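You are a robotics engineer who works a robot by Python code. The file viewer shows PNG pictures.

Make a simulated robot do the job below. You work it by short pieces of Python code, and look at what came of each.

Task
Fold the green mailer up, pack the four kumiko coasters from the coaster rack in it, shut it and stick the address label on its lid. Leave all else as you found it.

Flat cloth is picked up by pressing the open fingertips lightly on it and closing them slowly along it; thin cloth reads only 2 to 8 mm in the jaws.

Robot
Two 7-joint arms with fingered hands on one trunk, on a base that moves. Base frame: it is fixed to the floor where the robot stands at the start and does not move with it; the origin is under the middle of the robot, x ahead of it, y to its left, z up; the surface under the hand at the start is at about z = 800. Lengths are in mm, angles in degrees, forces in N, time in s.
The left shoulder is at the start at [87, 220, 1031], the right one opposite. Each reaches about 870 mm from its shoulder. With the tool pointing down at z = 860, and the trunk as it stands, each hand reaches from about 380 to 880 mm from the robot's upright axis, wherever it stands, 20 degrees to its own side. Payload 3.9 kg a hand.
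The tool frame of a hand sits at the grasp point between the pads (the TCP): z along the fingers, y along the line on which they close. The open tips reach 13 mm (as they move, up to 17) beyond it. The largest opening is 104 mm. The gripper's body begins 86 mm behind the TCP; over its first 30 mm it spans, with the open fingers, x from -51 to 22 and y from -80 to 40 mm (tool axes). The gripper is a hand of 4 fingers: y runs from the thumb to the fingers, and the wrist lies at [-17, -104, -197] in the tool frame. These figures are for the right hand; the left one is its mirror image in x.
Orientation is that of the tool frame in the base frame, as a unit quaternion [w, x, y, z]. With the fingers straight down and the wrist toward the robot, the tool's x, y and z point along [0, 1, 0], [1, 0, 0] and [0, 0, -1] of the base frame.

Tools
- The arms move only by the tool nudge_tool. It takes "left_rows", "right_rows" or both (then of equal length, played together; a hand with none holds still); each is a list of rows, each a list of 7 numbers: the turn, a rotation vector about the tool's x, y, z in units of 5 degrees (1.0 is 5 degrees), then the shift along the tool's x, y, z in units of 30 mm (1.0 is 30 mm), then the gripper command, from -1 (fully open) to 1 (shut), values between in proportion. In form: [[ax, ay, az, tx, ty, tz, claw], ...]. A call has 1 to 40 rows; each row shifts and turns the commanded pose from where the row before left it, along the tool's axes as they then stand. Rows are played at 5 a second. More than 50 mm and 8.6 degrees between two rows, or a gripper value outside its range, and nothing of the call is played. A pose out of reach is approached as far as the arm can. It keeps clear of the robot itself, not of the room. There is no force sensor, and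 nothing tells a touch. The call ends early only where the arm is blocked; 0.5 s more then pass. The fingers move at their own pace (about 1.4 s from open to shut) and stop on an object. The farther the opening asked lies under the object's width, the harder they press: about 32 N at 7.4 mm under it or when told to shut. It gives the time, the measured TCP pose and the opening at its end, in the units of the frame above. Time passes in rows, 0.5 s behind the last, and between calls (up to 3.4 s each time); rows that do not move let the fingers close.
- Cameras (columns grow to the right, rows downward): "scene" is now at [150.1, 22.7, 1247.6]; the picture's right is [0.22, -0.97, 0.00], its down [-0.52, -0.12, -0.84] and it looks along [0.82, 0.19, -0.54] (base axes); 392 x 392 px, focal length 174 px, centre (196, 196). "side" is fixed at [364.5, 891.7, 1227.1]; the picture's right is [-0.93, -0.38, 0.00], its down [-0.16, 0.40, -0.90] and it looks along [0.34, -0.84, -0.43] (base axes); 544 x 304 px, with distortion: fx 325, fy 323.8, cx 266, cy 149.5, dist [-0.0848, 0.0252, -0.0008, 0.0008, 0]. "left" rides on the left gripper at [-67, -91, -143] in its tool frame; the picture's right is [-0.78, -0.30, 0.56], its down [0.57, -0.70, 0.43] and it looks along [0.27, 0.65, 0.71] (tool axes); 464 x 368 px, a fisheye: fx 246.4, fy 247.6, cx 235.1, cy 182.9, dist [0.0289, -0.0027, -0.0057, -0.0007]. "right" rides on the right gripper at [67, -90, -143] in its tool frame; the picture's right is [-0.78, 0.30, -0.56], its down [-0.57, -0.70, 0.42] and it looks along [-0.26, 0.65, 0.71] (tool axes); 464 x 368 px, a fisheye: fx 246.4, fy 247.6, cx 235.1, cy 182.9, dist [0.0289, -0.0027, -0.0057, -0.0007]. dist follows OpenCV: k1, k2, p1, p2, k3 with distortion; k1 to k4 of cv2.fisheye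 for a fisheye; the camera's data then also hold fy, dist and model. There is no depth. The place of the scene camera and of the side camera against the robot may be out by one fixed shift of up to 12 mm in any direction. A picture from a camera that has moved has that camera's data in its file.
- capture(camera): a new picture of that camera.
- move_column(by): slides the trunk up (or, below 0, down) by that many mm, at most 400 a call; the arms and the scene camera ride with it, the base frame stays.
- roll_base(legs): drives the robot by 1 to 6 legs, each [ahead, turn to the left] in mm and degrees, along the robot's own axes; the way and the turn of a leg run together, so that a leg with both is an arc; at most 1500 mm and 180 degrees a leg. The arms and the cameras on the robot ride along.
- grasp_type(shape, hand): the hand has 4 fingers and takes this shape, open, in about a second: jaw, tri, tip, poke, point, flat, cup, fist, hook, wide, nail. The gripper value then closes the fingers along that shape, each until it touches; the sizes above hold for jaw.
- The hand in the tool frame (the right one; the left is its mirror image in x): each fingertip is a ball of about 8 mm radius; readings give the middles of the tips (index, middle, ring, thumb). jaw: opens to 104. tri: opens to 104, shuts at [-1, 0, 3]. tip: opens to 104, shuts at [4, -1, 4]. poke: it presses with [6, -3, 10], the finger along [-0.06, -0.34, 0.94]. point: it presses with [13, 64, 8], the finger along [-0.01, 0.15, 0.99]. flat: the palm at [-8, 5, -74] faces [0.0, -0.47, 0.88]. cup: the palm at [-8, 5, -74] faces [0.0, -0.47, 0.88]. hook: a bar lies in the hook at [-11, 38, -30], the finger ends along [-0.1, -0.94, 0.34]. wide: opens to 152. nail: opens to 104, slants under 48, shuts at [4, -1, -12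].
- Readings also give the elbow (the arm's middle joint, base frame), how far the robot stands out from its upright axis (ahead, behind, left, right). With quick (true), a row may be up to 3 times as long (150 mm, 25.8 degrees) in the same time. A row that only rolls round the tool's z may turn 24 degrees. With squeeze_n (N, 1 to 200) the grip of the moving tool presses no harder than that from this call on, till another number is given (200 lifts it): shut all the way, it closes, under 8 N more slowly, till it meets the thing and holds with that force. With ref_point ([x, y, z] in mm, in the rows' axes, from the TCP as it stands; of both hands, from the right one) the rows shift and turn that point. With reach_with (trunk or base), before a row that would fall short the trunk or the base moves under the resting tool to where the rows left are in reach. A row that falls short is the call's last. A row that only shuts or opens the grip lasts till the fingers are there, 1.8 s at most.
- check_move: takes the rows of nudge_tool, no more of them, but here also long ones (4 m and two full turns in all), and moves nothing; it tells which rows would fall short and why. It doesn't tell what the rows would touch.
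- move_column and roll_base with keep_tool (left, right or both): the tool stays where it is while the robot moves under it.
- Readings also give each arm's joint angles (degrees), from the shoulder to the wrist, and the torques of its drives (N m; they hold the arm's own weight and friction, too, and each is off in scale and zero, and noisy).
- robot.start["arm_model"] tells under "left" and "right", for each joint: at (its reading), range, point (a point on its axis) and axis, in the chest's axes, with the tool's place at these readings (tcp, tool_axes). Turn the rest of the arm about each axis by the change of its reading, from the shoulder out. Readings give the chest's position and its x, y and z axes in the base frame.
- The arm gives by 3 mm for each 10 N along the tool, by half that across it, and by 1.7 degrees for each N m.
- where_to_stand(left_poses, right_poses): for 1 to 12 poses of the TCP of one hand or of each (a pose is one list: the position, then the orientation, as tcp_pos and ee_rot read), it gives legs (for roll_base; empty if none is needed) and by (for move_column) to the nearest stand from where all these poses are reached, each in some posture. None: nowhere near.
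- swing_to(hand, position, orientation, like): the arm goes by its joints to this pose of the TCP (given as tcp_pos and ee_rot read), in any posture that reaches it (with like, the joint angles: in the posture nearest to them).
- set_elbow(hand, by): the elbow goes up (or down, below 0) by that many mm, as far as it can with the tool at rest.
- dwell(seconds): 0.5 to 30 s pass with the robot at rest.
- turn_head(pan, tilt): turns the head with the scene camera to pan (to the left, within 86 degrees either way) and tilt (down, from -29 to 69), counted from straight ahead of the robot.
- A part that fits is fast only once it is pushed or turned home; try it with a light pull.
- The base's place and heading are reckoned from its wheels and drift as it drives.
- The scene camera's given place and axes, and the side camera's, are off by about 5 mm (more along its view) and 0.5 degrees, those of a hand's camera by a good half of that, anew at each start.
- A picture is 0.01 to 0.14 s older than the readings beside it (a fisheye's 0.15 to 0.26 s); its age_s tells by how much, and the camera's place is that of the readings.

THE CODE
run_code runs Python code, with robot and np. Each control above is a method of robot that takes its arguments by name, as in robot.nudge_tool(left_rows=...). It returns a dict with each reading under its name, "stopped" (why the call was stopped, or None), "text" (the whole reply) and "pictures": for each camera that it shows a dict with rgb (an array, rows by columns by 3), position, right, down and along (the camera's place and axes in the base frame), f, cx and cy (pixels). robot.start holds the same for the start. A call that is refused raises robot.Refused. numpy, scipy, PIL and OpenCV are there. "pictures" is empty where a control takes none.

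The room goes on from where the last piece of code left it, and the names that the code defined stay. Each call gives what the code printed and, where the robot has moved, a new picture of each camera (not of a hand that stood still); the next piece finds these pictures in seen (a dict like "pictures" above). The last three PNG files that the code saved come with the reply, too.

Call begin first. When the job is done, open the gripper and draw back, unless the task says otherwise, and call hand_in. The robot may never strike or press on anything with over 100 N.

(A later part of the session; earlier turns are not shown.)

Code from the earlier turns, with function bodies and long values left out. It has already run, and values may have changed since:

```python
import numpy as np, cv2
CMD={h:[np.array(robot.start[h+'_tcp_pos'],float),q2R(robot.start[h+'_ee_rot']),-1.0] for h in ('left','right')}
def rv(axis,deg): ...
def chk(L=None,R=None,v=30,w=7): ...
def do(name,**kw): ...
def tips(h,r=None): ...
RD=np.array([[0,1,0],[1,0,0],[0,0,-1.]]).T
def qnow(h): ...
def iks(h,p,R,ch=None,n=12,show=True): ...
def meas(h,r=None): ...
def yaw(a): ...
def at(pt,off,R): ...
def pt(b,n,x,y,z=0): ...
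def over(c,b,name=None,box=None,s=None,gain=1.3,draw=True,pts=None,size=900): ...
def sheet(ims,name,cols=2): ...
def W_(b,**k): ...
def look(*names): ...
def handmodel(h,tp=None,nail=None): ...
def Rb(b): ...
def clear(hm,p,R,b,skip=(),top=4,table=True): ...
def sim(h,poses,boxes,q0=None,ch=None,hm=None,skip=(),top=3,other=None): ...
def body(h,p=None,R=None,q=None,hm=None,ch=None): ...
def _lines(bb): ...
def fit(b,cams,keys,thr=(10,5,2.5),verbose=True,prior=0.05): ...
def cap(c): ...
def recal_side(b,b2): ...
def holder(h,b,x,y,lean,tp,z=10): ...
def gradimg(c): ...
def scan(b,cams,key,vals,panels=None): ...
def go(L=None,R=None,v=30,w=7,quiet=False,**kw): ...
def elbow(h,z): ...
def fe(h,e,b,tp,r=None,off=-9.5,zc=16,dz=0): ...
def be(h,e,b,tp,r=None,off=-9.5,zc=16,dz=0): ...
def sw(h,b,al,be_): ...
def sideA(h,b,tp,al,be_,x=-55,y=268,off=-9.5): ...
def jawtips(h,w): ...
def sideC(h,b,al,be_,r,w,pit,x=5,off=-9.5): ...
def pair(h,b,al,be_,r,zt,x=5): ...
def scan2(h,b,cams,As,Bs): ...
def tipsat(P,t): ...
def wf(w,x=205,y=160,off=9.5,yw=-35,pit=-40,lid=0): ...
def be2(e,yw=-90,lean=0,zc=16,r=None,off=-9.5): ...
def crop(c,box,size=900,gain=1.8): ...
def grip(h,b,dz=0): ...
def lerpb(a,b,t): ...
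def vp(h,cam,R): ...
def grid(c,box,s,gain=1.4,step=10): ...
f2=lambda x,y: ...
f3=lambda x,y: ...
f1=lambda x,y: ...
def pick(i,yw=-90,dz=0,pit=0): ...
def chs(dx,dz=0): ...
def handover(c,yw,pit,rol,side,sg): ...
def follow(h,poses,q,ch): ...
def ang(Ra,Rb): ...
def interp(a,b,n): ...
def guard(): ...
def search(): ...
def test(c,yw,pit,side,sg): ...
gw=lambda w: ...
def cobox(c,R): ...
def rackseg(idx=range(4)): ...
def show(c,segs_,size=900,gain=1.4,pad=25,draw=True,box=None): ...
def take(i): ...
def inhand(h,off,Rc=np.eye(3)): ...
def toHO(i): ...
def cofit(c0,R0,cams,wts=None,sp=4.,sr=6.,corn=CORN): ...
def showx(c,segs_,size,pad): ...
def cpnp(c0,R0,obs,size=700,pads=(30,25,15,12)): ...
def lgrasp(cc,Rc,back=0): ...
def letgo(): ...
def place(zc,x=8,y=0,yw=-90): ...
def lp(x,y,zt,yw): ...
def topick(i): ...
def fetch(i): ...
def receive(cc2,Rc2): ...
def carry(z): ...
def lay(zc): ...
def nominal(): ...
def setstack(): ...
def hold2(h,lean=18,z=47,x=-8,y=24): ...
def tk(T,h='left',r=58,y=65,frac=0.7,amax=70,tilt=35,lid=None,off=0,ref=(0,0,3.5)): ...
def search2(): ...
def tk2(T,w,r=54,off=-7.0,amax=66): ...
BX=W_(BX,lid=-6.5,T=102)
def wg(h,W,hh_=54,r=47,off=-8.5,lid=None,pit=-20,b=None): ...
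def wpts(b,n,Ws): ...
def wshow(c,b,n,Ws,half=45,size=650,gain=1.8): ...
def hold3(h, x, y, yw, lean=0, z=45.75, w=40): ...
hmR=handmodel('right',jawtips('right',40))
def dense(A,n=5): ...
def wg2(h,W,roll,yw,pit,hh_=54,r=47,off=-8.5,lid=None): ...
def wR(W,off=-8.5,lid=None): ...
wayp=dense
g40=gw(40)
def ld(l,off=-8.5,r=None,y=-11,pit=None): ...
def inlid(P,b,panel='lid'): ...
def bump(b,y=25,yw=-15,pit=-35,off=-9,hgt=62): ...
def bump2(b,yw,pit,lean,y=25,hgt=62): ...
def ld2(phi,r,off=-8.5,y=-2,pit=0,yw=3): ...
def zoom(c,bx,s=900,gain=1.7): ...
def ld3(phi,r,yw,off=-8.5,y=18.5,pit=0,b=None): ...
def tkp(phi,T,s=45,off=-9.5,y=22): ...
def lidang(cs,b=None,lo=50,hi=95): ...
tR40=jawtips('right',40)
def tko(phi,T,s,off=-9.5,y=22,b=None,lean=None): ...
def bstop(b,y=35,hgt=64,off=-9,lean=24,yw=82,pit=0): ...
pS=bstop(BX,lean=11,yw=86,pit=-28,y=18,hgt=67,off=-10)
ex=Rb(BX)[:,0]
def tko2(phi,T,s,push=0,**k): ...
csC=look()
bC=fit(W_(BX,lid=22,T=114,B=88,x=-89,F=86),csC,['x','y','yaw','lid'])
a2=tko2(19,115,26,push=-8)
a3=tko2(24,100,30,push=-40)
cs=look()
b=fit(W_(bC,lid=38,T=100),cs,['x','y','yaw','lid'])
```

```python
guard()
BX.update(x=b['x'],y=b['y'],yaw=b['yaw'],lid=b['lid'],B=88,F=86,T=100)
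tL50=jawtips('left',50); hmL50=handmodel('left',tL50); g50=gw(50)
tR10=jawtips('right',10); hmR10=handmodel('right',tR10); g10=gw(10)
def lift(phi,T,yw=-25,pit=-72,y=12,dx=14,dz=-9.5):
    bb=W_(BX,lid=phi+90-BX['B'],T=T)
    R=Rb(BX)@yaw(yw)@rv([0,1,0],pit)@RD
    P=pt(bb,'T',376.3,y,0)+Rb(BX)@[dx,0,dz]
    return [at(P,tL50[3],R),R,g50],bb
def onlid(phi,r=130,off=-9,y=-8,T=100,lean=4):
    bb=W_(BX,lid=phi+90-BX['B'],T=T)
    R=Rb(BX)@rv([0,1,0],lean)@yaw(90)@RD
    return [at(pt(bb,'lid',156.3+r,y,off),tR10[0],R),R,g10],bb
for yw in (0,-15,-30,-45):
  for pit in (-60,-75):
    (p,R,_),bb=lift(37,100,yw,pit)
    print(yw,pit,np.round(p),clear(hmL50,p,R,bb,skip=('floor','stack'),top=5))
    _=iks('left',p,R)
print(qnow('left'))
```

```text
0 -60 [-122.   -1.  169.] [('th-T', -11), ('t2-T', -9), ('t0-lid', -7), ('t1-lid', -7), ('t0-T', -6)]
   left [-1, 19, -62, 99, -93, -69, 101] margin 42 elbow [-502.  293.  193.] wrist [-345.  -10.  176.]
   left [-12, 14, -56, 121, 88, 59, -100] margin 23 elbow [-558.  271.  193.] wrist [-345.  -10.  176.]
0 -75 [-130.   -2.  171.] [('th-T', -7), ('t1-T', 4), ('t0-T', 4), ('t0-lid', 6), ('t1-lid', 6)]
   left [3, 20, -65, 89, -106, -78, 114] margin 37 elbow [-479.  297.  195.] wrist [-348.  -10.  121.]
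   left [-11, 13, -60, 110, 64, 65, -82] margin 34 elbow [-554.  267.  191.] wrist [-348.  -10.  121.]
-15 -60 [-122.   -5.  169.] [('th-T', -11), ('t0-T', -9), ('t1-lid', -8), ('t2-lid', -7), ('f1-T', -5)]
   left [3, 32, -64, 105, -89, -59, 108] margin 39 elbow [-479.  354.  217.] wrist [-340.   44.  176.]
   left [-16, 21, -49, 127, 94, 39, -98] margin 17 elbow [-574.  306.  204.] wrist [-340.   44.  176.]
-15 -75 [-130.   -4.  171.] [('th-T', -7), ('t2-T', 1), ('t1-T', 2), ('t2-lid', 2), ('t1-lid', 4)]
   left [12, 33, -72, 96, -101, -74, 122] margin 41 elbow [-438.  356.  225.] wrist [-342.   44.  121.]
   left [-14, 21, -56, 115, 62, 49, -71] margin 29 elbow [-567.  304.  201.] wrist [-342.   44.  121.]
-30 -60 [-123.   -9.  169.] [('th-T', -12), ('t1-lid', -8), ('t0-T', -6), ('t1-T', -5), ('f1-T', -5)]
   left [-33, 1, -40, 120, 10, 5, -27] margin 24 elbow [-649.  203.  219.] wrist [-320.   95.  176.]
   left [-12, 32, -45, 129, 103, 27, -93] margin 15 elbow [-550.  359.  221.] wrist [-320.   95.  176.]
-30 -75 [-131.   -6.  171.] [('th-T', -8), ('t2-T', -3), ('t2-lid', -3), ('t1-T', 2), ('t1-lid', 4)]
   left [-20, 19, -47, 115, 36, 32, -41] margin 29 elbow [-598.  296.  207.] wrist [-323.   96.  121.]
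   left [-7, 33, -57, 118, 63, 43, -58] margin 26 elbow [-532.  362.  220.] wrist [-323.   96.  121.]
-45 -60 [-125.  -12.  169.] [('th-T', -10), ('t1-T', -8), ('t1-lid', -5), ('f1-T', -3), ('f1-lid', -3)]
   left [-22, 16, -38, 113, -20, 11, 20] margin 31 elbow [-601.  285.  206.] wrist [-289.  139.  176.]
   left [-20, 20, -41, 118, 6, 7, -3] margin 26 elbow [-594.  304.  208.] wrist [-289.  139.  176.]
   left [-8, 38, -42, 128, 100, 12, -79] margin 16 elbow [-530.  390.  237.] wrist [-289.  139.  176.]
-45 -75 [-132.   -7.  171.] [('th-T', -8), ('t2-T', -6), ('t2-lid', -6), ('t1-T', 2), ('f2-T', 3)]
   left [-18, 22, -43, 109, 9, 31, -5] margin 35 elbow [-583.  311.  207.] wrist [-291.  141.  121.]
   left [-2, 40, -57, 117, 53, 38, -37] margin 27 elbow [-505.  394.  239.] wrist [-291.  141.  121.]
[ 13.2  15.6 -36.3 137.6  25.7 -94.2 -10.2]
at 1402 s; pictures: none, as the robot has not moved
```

```python
tL80=jawtips('left',80); hmL80=handmodel('left',tL80); g80=gw(80)
def lift(phi,T,yw=-6,pit=-84,y=10,dx=13,dz=-10.5):
    bb=W_(BX,lid=phi+90-BX['B'],T=T)
    R=Rb(BX)@yaw(yw)@rv([0,1,0],pit)@RD
    P=pt(bb,'T',376.3,y,0)+Rb(BX)@[dx,0,dz]
    return [at(P,tL80[3],R),R,g80],bb
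(pT,RT,_),_b=lift(37,100,dz=-24)
pl,Rl=CMD['left'][:2]
PL3=[[np.array([-190,-5,225.]),yaw(-35)@rv([0,1,0],-20)@RD],[np.array([-200,-5,200.]),yaw(-8)@rv([0,1,0],-50)@RD],[pT+[-60,0,0],RT],[pT,RT]]
D=wayp([[pl,Rl]]+PL3,3)
sim('left',D,[BX]*len(D),q0=qnow('left'),hm=hmL80,skip=('floor','stack'),top=3);
print()
seq=[(37,100),(40,88),(43,75),(46,62),(49,50),(51,42)]
qq=np.array([3,20,-65,85,-110,-82,118.])
for f,T in seq:
    a,bb=lift(f,T); c,_=onlid(f)
    sim('left',[a],[bb],q0=qq,hm=hmL80,skip=('floor','stack'),top=4,other=body('right',c[0],c[1],hm=hmR10));
print()
pr_,Rr_=CMD['right'][:2]
c0,_=onlid(37,off=-25)
PR4=[[pr_+12*ex+[0,0,40],Rr_],[c0[0]+[30,0,5],c0[1]],c0[:2],onlid(37)[0][:2]]
D=wayp([[pr_,Rr_]]+PR4,2)
sim('right',D,[BX]*len(D),q0=qnow('right'),hm=hmR,skip=('floor','stack'),top=3);
r=chk(L=[a+[g80] for a in PL3])
```

```text
[-5, -7, -37, 138, 3, -93, -24] m5  [('wr-lid', 197), ('wr-T', 198)] [('t2-lid', 38), ('t2-T', 38), ('t1-lid', 43)] 
  [-17, -9, -43, 141, -6, -83, -21] m3  [('wr-lid', 202), ('wr-T', 203)] [('t2-lid', 40), ('t2-T', 40), ('t1-lid', 46)] 
  [-31, -12, -50, 141, -15, -69, -19] m3 UNREACH 9 1 [('wr-lid', 207), ('wr-T', 207)] [('t2-T', 43), ('t2-lid', 43), ('f2-lid', 50)] 
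  [-24, 16, -54, 140, -33, -49, 22] m4  [('wr-T', 220), ('wr-lid', 225)] [('t2-lid', 47), ('t2-T', 47), ('t1-T', 52)] 
  [-26, 21, -56, 131, -65, -38, 56] m12  [('wr-T', 221), ('fore-T', 228)] [('t2-T', 53), ('t2-lid', 53), ('t1-T', 56)] 
  [-19, 27, -60, 122, -89, -50, 88] m21  [('fore-F', 210), ('fore-FL', 212)] [('t2-T', 59), ('t1-T', 60), ('t2-lid', 60)] 
  [-8, 31, -67, 113, -99, -64, 103] m30  [('fore-F', 183), ('fore-FL', 185)] [('t3-T', 59), ('t1-T', 62), ('t2-T', 62)] 
  [-1, 30, -71, 102, -107, -76, 113] m39  [('fore-table', 160), ('fore-F', 163)] [('t3-T', 50), ('th-T', 56), ('t3-F', 57)] 
  [1, 25, -70, 90, -116, -85, 120] m30  [('fore-table', 128), ('fore-F', 144)] [('t3-F', 42), ('t3-T', 44), ('th-F', 48)] 
  [4, 24, -70, 89, -115, -84, 121] m30  [('fore-table', 108), ('fore-F', 124)] [('t3-T', 27), ('th-T', 31), ('t3-F', 38)] 
  [6, 24, -69, 87, -113, -83, 122] m31  [('fore-table', 89), ('fore-F', 104)] [('t3-T', 16), ('th-T', 16), ('t1-T', 35)] 
  [8, 23, -68, 85, -111, -82, 123] m32  [('fore-table', 71), ('fore-F', 85)] [('th-T', 6), ('t3-T', 18), ('t1-T', 21)] 

  [8, 24, -68, 88, -110, -81, 121] m33  [('fore-table', 74), ('fore-F', 83)] [('th-T', -6), ('t3-T', 7), ('t1-lid', 31), ('t1-T', 31)] ('t1', 'f0', 25)
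  [7, 24, -68, 90, -111, -82, 120] m33  [('fore-table', 87), ('fore-F', 97)] [('th-T', -6), ('t3-T', 7), ('t1-T', 42), ('t1-lid', 42)] ('t1', 'f0', 33)
  [6, 25, -69, 92, -112, -82, 118] m32  [('fore-table', 100), ('fore-F', 108)] [('th-T', -6), ('t3-T', 6), ('t1-T', 54), ('t1-lid', 54)] ('t1', 'f0', 41)
  [5, 25, -69, 94, -113, -82, 117] m32  [('fore-table', 111), ('fore-F', 118)] [('th-T', -6), ('t3-T', 5), ('t3-lid', 54), ('th-lid', 59)] ('t1', 'f0', 47)
  [4, 25, -70, 95, -114, -82, 116] m32  [('fore-table', 120), ('fore-F', 126)] [('th-T', -6), ('t3-T', 3), ('t3-lid', 51), ('th-lid', 58)] ('t1', 'palm', 48)
  [3, 26, -70, 96, -114, -82, 115] m32  [('fore-table', 124), ('fore-F', 129)] [('th-T', -6), ('t3-T', 2), ('t3-lid', 50), ('th-lid', 57)] ('t1', 'palm', 49)

  [45, 18, -28, 50, 101, -77, -76] m37  [('fore-lid', 68), ('fore-WR', 70)] [('th-B', 6), ('th-lid', 6), ('t3-B', 8)] 
  [46, 19, -28, 53, 102, -78, -74] m37  [('fore-lid', 78), ('fore-WR', 81)] [('t3-B', 14), ('t3-lid', 14), ('th-B', 16)] 
  [46, 32, -38, 79, 97, -75, -56] m40  [('fore-lid', 122), ('fore-T', 125)] [('t3-lid', 29), ('t0-lid', 33), ('th-lid', 34)] 
  [56, 42, -49, 94, 97, -75, -43] m40  [('wr-lid', 177), ('wr-T', 177)] [('t0-lid', 41), ('f0-lid', 45), ('t3-lid', 49)] 
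  [56, 45, -51, 98, 98, -72, -41] m43  [('wr-lid', 168), ('wr-T', 168)] [('t0-lid', 27), ('f0-lid', 32), ('t3-lid', 35)] 
  [55, 48, -52, 102, 98, -70, -39] m41  [('wr-lid', 159), ('wr-T', 160)] [('t0-lid', 14), ('f0-lid', 18), ('t0-T', 20)] 
  [54, 48, -53, 104, 98, -69, -39] m40  [('wr-lid', 152), ('wr-T', 153)] [('t0-lid', 6), ('f0-lid', 10), ('t3-lid', 14)] 
  [53, 49, -53, 105, 97, -68, -39] m38  [('wr-lid', 146), ('wr-T', 147)] [('t0-lid', -2), ('f0-lid', 2), ('t3-lid', 6)] 
left hand would fall short: row 6, 7 (row 6: joint 3, 4 at its end (1 is at the shoulder); short by 4.0 mm and 7.0 degrees; another posture of the arm reaches the last pose; with reach_with the robot looks for a place from which the rows are in reach)
left fingertips at the last pose, as now bent (base frame): [[443.0, 162.0, 1000.0], [439.0, 182.0, 1000.0], [431.0, 202.0, 1000.0], [435.0, 170.0, 943.0]]
at 1402 s; pictures: scene, side
```

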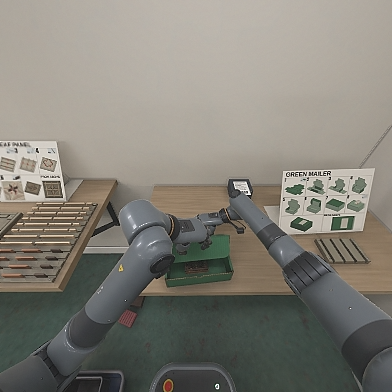

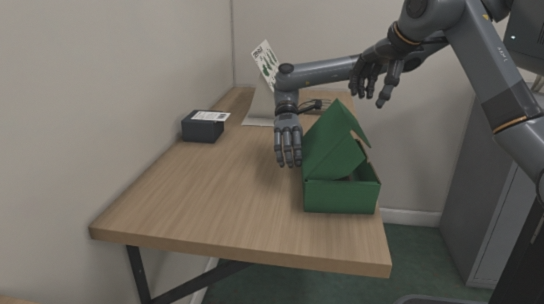

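```python
(pT,RT,_),_b=lift(37,100,dz=-28)
PL3=[[np.array([-165,-45,245.]),yaw(-5)@rv([0,1,0],-3)@RD],[np.array([-190,-45,210.]),yaw(0)@rv([0,1,0],-45)@RD],[pT+[-60,-10,0],RT],[pT,RT]]
D=wayp([[pl,Rl]]+PL3,3)
sim('left',D,[BX]*len(D),q0=qnow('left'),hm=hmL80,skip=('floor','stack'),top=2,other=body('right',hm=hmR));
r=chk(L=[a+[g80] for a in PL3])
if 'every row is in reach' in r['text']:
    go(L=[a+[g80] for a in PL3[:3]],v=16,w=5)
    cs=look()
    sheet([over(c,BX,size=700) for c in cs],'b.png',2)
```

```text
[5, -2, -42, 134, -2, -97, -4] m9  [('fore-T', 213), ('wr-lid', 213)] [('t1-lid', 37), ('t1-T', 37)] ('f0', 'fore', 107)
  [5, -5, -49, 130, -19, -99, 16] m14  [('fore2-T', 218), ('fore-T', 220)] [('t1-lid', 37), ('t1-T', 37)] ('f0', 'fore', 101)
  [5, -11, -53, 122, -33, -103, 33] m12  [('fore2-T', 221), ('fore-T', 227)] [('t1-lid', 38), ('t1-T', 38)] ('fore', 'upper', 83)
  [-3, -2, -62, 124, -46, -87, 42] m19  [('fore-T', 248), ('wr-T', 248)] [('t1-lid', 43), ('t1-T', 43)] ('cam', 'upper', 71)
  [-9, 7, -67, 122, -63, -73, 56] m21  [('wr-T', 239), ('fore-T', 240)] [('t1-lid', 50), ('t1-T', 50)] ('cam', 'upper', 75)
  [-10, 14, -68, 116, -81, -67, 77] m28  [('fore-F', 228), ('fore-T', 228)] [('t1-T', 59), ('t1-lid', 59)] ('cam', 'elbow', 90)
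  [-7, 21, -69, 109, -95, -69, 95] m35  [('fore-F', 195), ('fore-table', 205)] [('t3-T', 59), ('t1-T', 61)] ('cam', 'elbow', 122)
  [-2, 23, -71, 99, -106, -76, 109] m38  [('fore-table', 164), ('fore-F', 168)] [('t3-T', 50), ('th-T', 56)] ('t0', 'fore', 150)
  [2, 23, -71, 88, -117, -85, 120] m29  [('fore-table', 127), ('fore-F', 145)] [('t3-F', 40), ('th-F', 46)] ('t0', 'fore', 166)
  [4, 23, -70, 87, -115, -84, 121] m30  [('fore-table', 108), ('fore-F', 125)] [('t3-T', 31), ('t3-F', 34)] ('t0', 'fore', 161)
  [6, 23, -69, 86, -113, -84, 122] m31  [('fore-table', 89), ('fore-F', 105)] [('th-T', 20), ('t3-T', 20)] ('t3', 'f0', 145)
  [8, 23, -68, 84, -111, -83, 123] m32  [('fore-table', 70), ('fore-F', 85)] [('th-T', 10), ('t1-T', 18)] ('t3', 'f0', 124)
every row is in reach
left fingertips at the last pose, as now bent (base frame): [[444.0, 162.0, 996.0], [439.0, 182.0, 996.0], [431.0, 201.0, 997.0], [435.0, 170.0, 940.0]]
left p [-195.   -15.2  169. ] err [-0.3 -0.1  0.7] rot 0.4 w 81.6 q [17, 25, -87, 87, -101, -98, 116]
at 1409 s; pictures: scene, left, side, b.png
```

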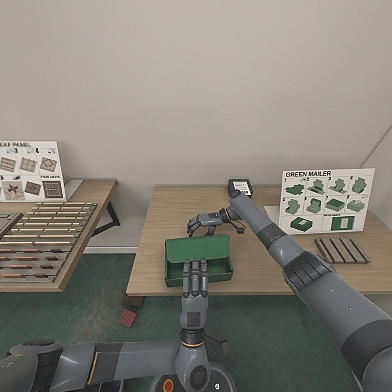

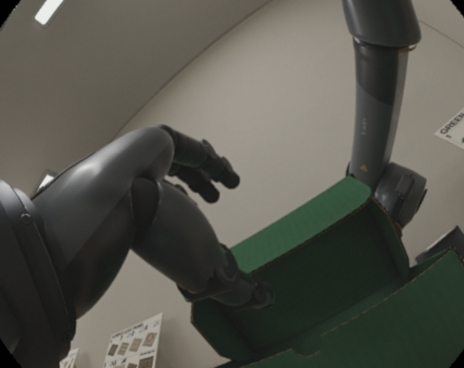

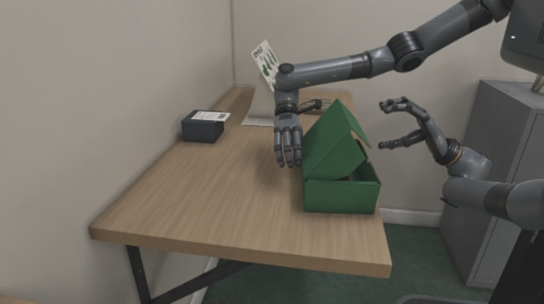

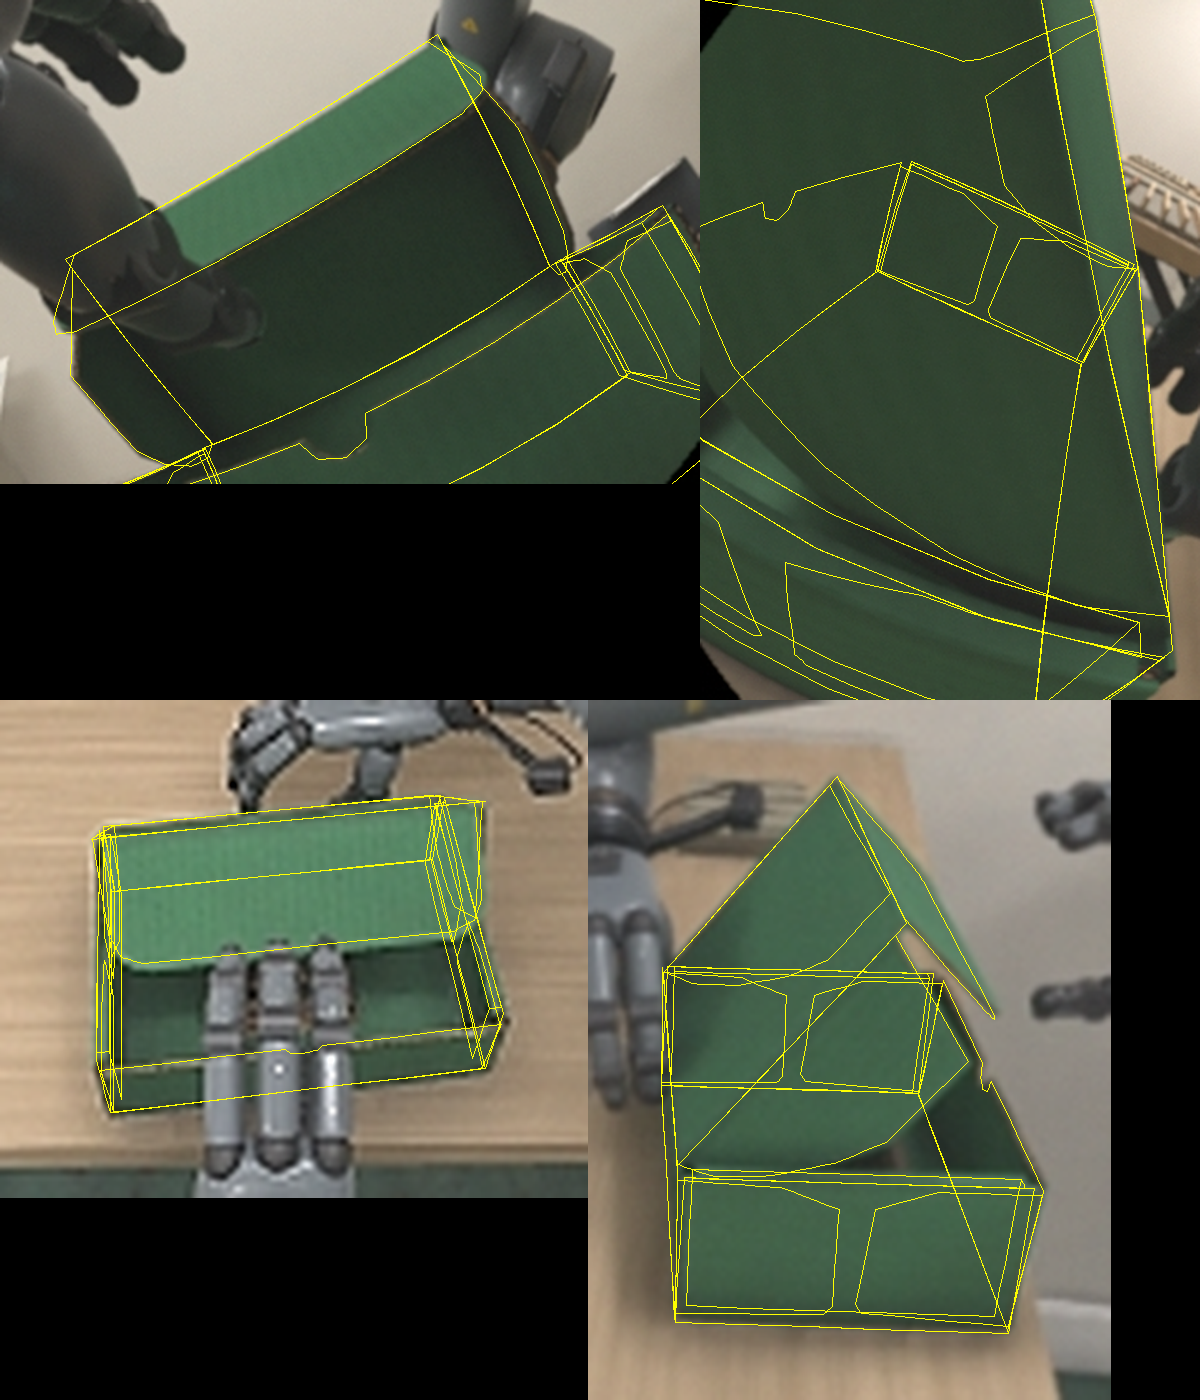

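```python
go(L=[[pT,RT,g80]],v=10)
go(R=[PR4[0]+[g40]],v=10)
go(R=[PR4[1]+[g10],PR4[2]+[g10]],v=12,w=4)
go(R=[onlid(37,off=-10)[0]],v=4)
go(L=[lift(37,100,dz=-13)[0]],v=4)
cs=look()
print(inlid(tips('right'),BX))
sheet([over(c,BX,size=700) for c in cs],'b.png',2)
```

```text
left p [-133.6   -5.1  167.2] err [ 1.1  0.  -1.1] rot 0.5 w 81.6 q [21, 26, -83, 83, -97, -94, 121]
right p [16.  -8.4 96.9] err [-0.4 -0.  -0.9] rot 0.3 w 40.5 q [46, 20, -29, 52, 103, -78, -74]
right p [-59.1 -27.7 203.6] err [ 0.6 -0.2  1. ] rot 0.3 w 10.0 q [45, 39, -40, 102, 88, -81, -39]
right p [-72.2 -29.9 193.1] err [-0.6 -1.1 -0.5] rot 0.6 w 10.0 q [43, 40, -40, 104, 87, -80, -39]
left p [-135.6   -4.9  183.4] err [-0.9  0.2  0.1] rot 0.6 w 81.6 q [21, 27, -83, 87, -96, -93, 118]
[[130.6  -8.8  -8.8]
 [118.5  -9.7 -23.4]
 [108.2  -8.7 -40.7]
 [126.1 -36.3 -15.2]]
at 1418 s; pictures: scene, right, left, side, b.png
```

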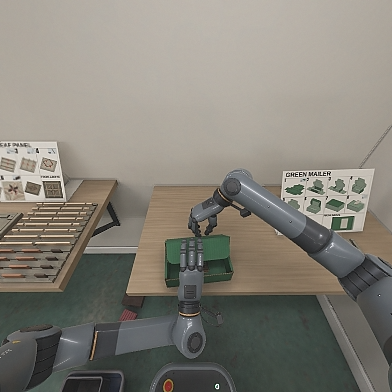

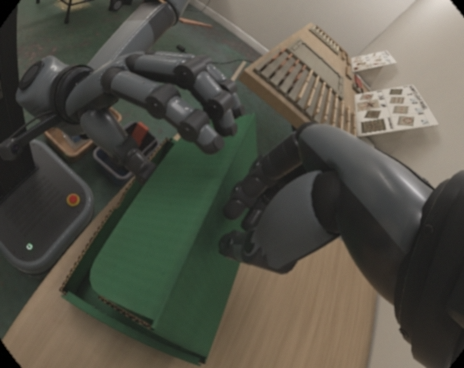

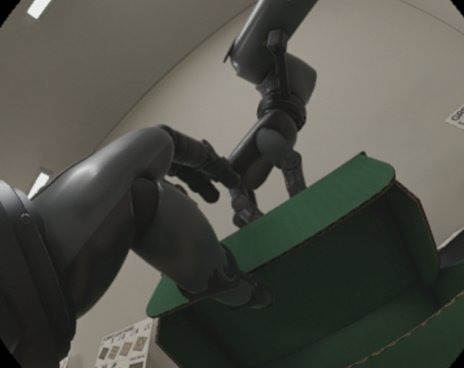

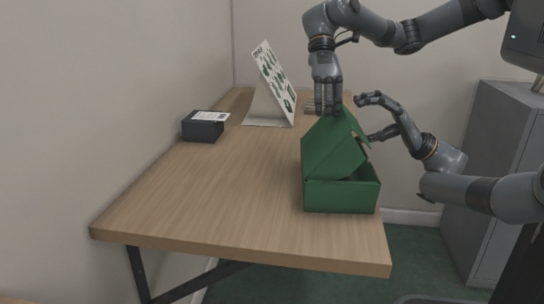

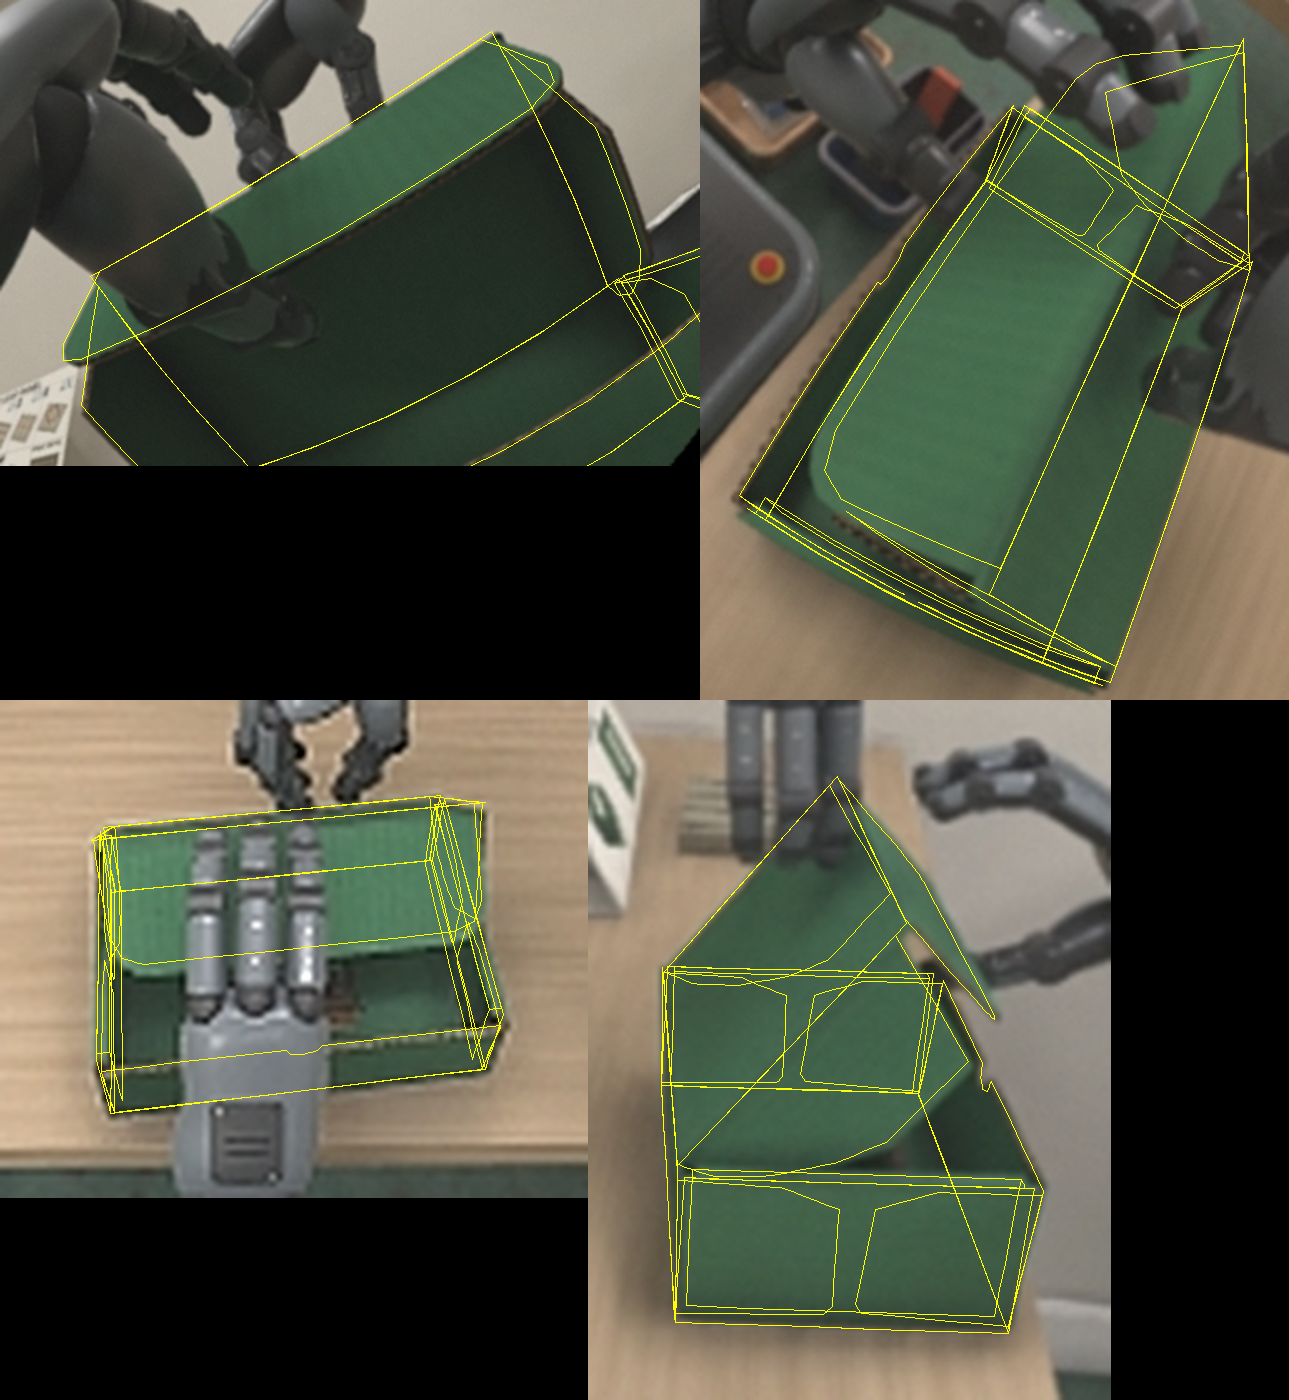

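```python
seq=[(38.5,96,130),(40,88,129),(43,75,128)]
go(L=[lift(f,T,dx=15)[0] for f,T,r_ in seq],R=[onlid(f,r=r_)[0] for f,T,r_ in seq],v=4)
cs=look()
b=fit(W_(BX,lid=45,T=75),cs,['x','y','yaw','lid','T'])
print(inlid(tips('right'),b))
sheet([over(c,b,size=700) for c in cs],'b.png',2)
```

```text
left p [-160.    -7.   192.7] err [-1.3  0.9 -1.5] rot 0.4 w 78.8 q [20, 28, -85, 91, -97, -95, 115]
right p [-82.8 -29.8 183.2] err [-0.8  0.2 -0.3] rot 0.6 w 10.7 q [41, 41, -40, 106, 86, -79, -39]
{'x': -93.6, 'y': -15.3, 'yaw': 7.1, 'lid': 46.8, 'T': 74.6} n [410, 274, 170, 138] cost 200
[[126.8  -4.4 -14.3]
 [112.7  -4.  -27.6]
 [100.1  -3.2 -43.2]
 [121.5 -30.5 -20.4]]
at 1421 s; pictures: scene, right, left, side, b.png
```

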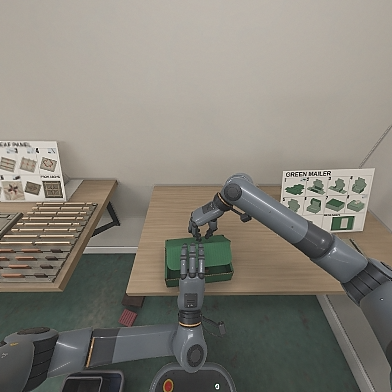

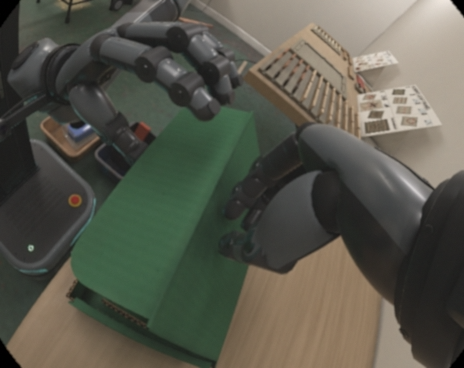

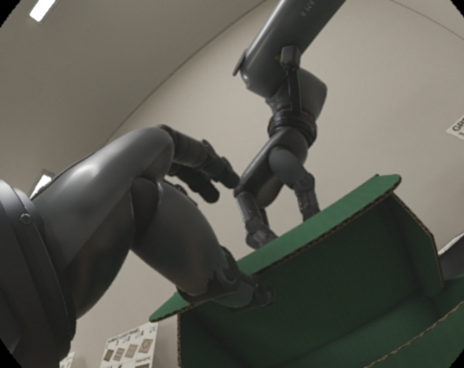

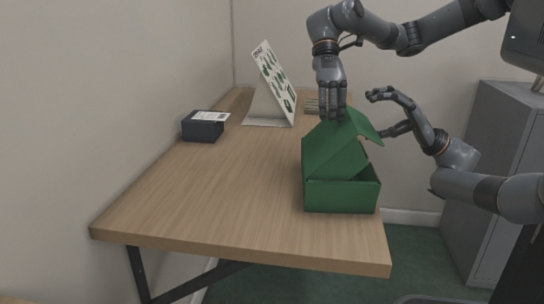

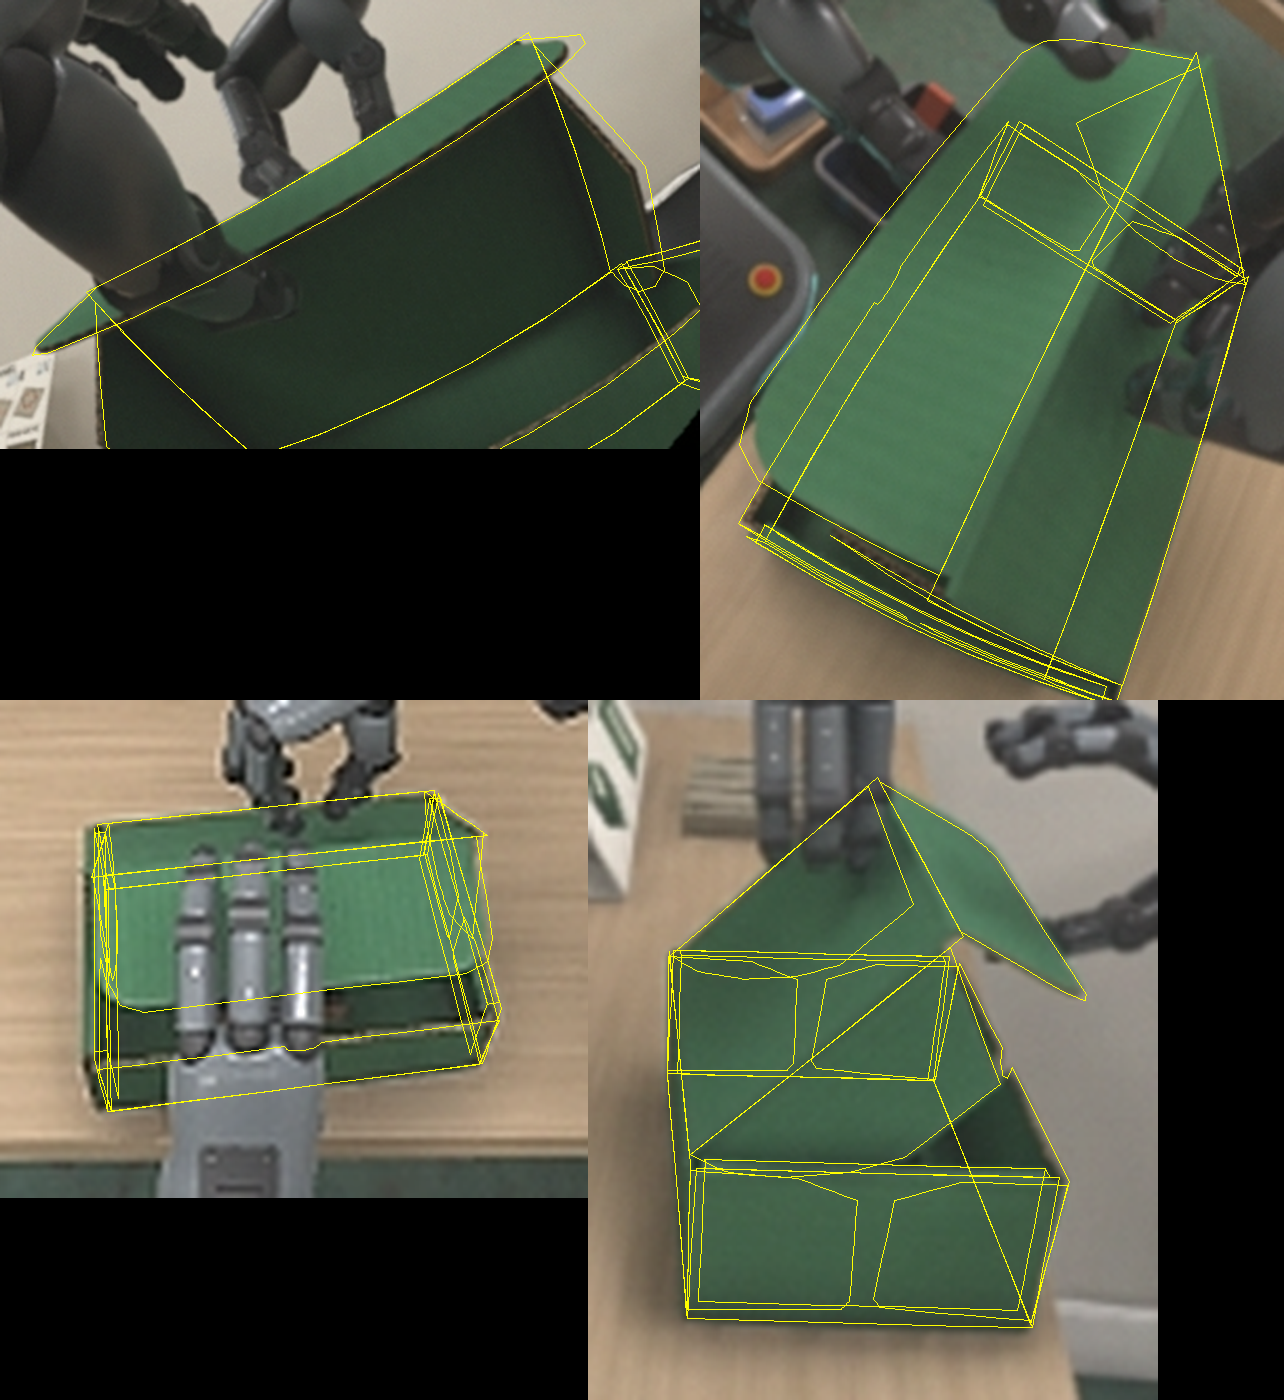

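```python
seq=[(46,62,127),(48.5,51,126),(50,42,125.5)]
go(L=[lift(f,T,dx=15)[0] for f,T,r_ in seq],R=[onlid(f,r=r_)[0] for f,T,r_ in seq],v=4)
csD=look()
bD=fit(W_(BX,lid=52,T=42,x=-92),csD[1:],['lid','T'])
go(L=[lift(50,58,dx=8)[0],lift(50,72,dx=-5,dz=-16)[0]],v=5)
pl,Rl=CMD['left'][:2]
go(L=[[pl+[-35,0,0],Rl,g80]],v=8)
do('dwell',seconds=0.6)
cs=look()
b=fit(W_(bD,T=60),cs,['x','y','yaw','lid','T'])
sheet([over(c,b,size=700) for c in cs],'b.png',2)
sheet([over(csD[3],bD,size=700),over(csD[0],bD,size=700)],'a.png',2)
```

```text
left p [-180.7  -10.1  211.7] err [-1.3  0.2 -0. ] rot 0.5 w 78.1 q [20, 29, -86, 96, -99, -95, 111]
right p [-92.1 -31.7 172.6] err [-0.5 -0.6  1.3] rot 0.6 w 9.7 q [39, 41, -41, 108, 85, -78, -39]
{'lid': 52.1, 'T': 38.5} n [12, 167, 139] cost 55
left p [-188.6  -12.4  171.8] err [ 0.  -1.   0.5] rot 0.5 w 81.0 q [18, 26, -87, 88, -100, -98, 116]
left p [-224.   -10.5  171.5] err [-0.4  0.8  0.2] rot 0.5 w 81.0 q [15, 26, -89, 90, -103, -100, 114]
{'x': -96.7, 'y': -16.8, 'yaw': 6.2, 'lid': 53.6, 'T': 62.0} n [239, 289, 155, 130] cost 161
at 1428 s; pictures: scene, right, left, side, b.png, a.png
```

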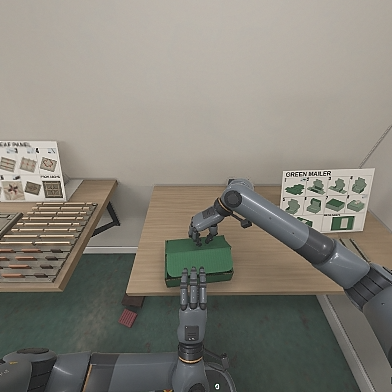

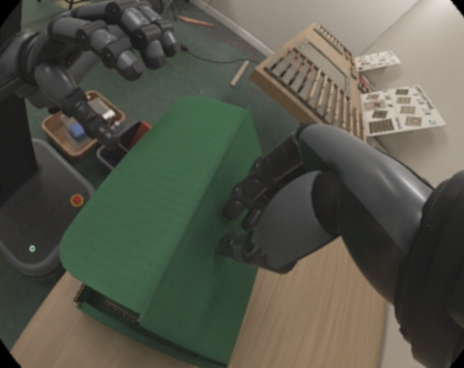

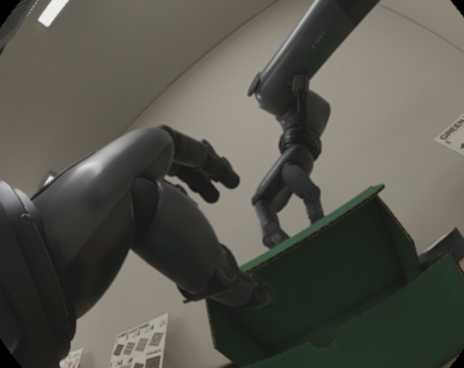

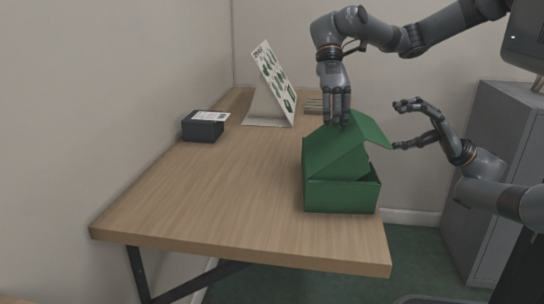

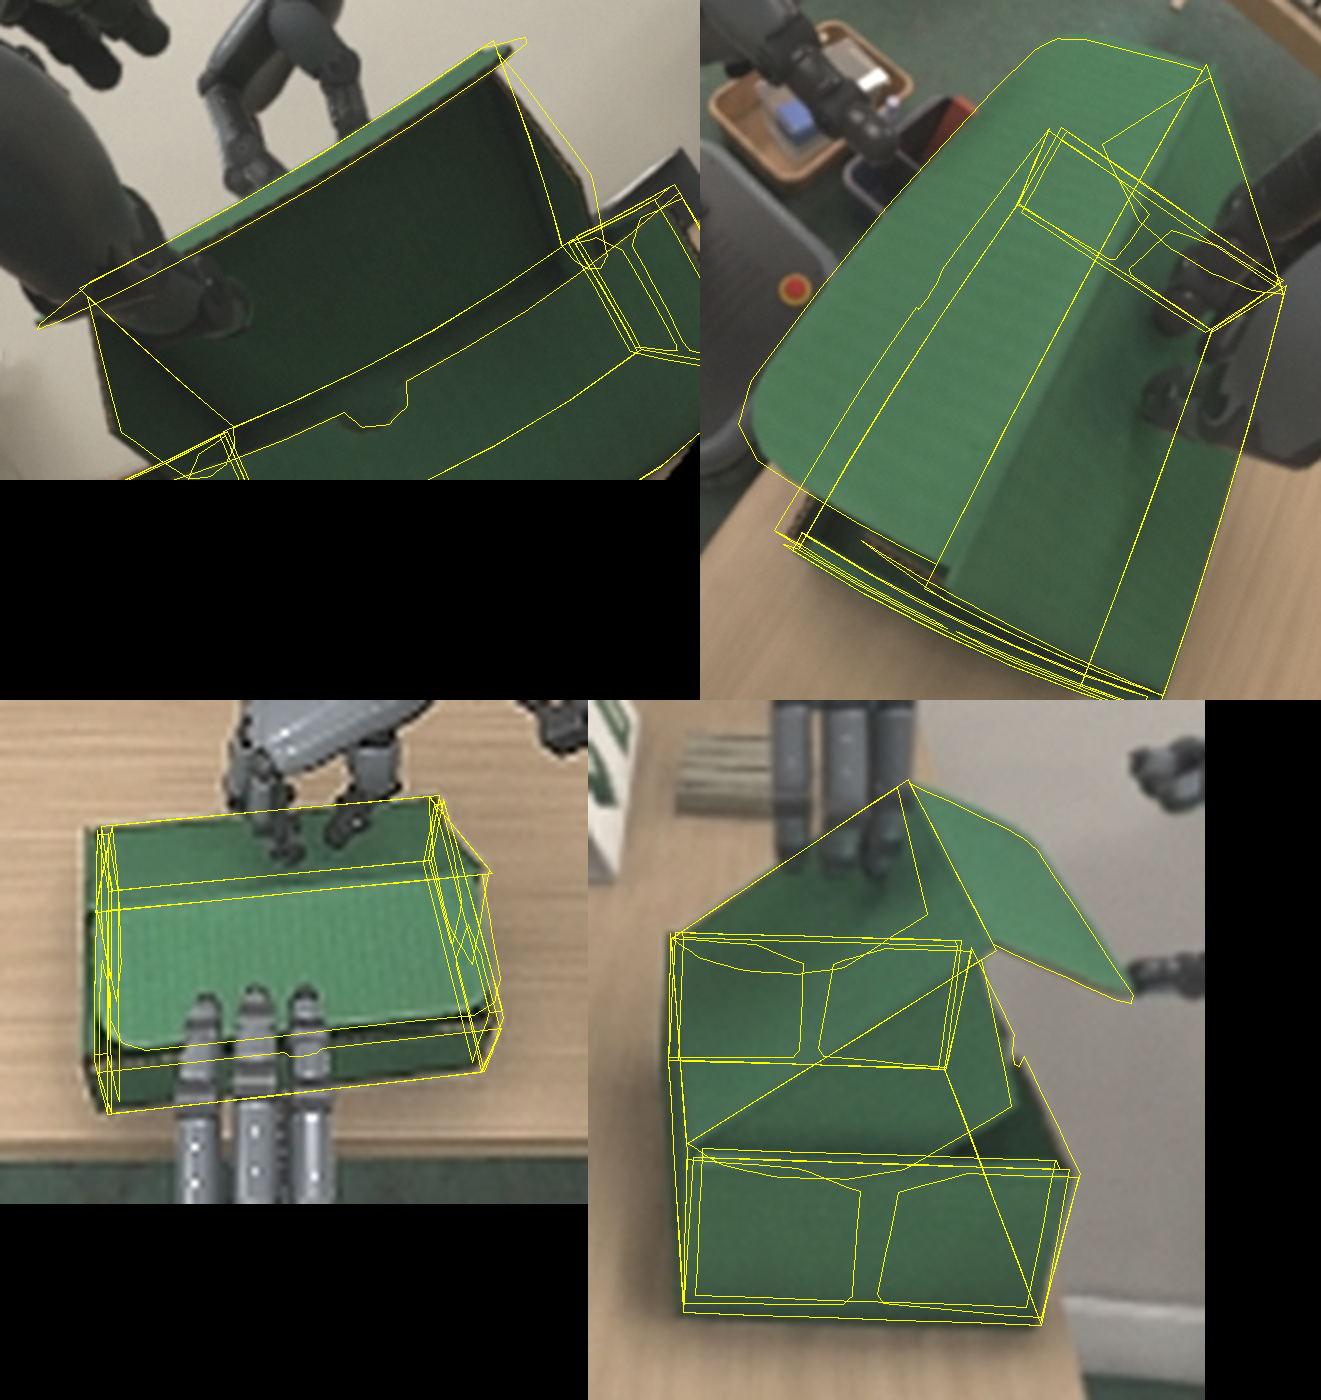

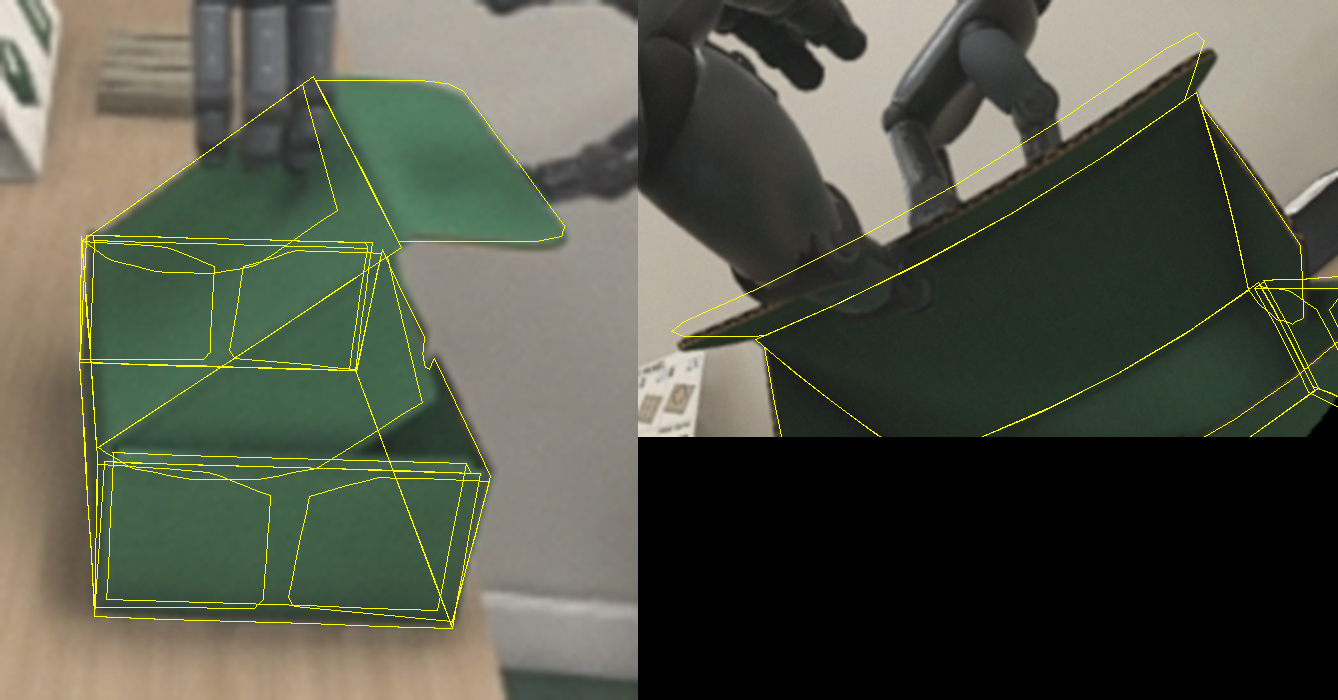

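```python
pl,Rl=CMD['left'][:2]
go(L=[[pl+[-25,0,0],Rl,g80]],v=10)
go(R=[onlid(44,r=127)[0],onlid(38,r=128)[0],onlid(34,r=128,off=-22)[0]],v=6)
do('dwell',seconds=0.6)
cs=look()
b=W_(BX,lid=40,T=61,x=-93,y=-11)
b=fit(b,[cs[0],cs[2],cs[3]],['x','y','yaw','lid','T'])
sheet([over(c,b,size=700) for c in cs],'b.png',2)
BX.update({k:b[k] for k in ('x','y','yaw','lid','T')})
for lean,yw,pit,hg in ((14,85,-26,50),(16,85,-22,48)):
    pS=bstop(BX,lean=lean,yw=yw,pit=pit,y=25,hgt=hg,off=-10)
    print(np.round([Rb(BX).T@(pS[0]+pS[1]@t-[BX['x'],BX['y'],0]) for t in tR40]).tolist())
    sim('right',[pS],[BX],q0=np.array([44,26,-42,68,91,-67,-52.]),hm=hmR,skip=('floor','stack'),top=10);
```

```text
left p [-249.2  -10.8  171.8] err [-0.6  0.6  0.5] rot 0.4 w 81.0 q [12, 26, -89, 91, -107, -100, 112]
right p [-54.1 -26.5 201.4] err [ 0.7  0.4 -0.7] rot 0.4 w 10.8 q [46, 38, -39, 100, 88, -81, -40]
{'x': -95.5, 'y': -10.8, 'yaw': 5.9, 'lid': 52.0, 'T': 63.6} n [288, 184, 152] cost 71
[[89.0, 25.0, 51.0], [108.0, 23.0, 46.0], [129.0, 20.0, 44.0], [88.0, -27.0, 27.0]]
  [45, 16, -30, 46, 100, -75, -77] m39  [('wr-OR', 64), ('wr-B', 64)] [('th-B', -3), ('th-lid', -1), ('t3-B', 0), ('t0-B', 1), ('f0-B', 2), ('f0-lid', 6), ('t3-table', 19), ('t1-B', 20), ('t0-lid', 21), ('f1-B', 22)] 
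[[89.0, 25.0, 49.0], [108.0, 23.0, 43.0], [129.0, 20.0, 41.0], [88.0, -29.0, 29.0]]
  [48, 16, -34, 44, 99, -75, -73] m38  [('fore-lid', 69), ('wr-B', 70)] [('th-B', -1), ('t3-B', 0), ('t0-B', 1), ('th-lid', 1), ('f0-B', 3), ('f0-lid', 7), ('t1-B', 20), ('t3-table', 21), ('f1-B', 22), ('t0-lid', 23)]
at 1432 s; pictures: scene, right, left, side, b.png
```

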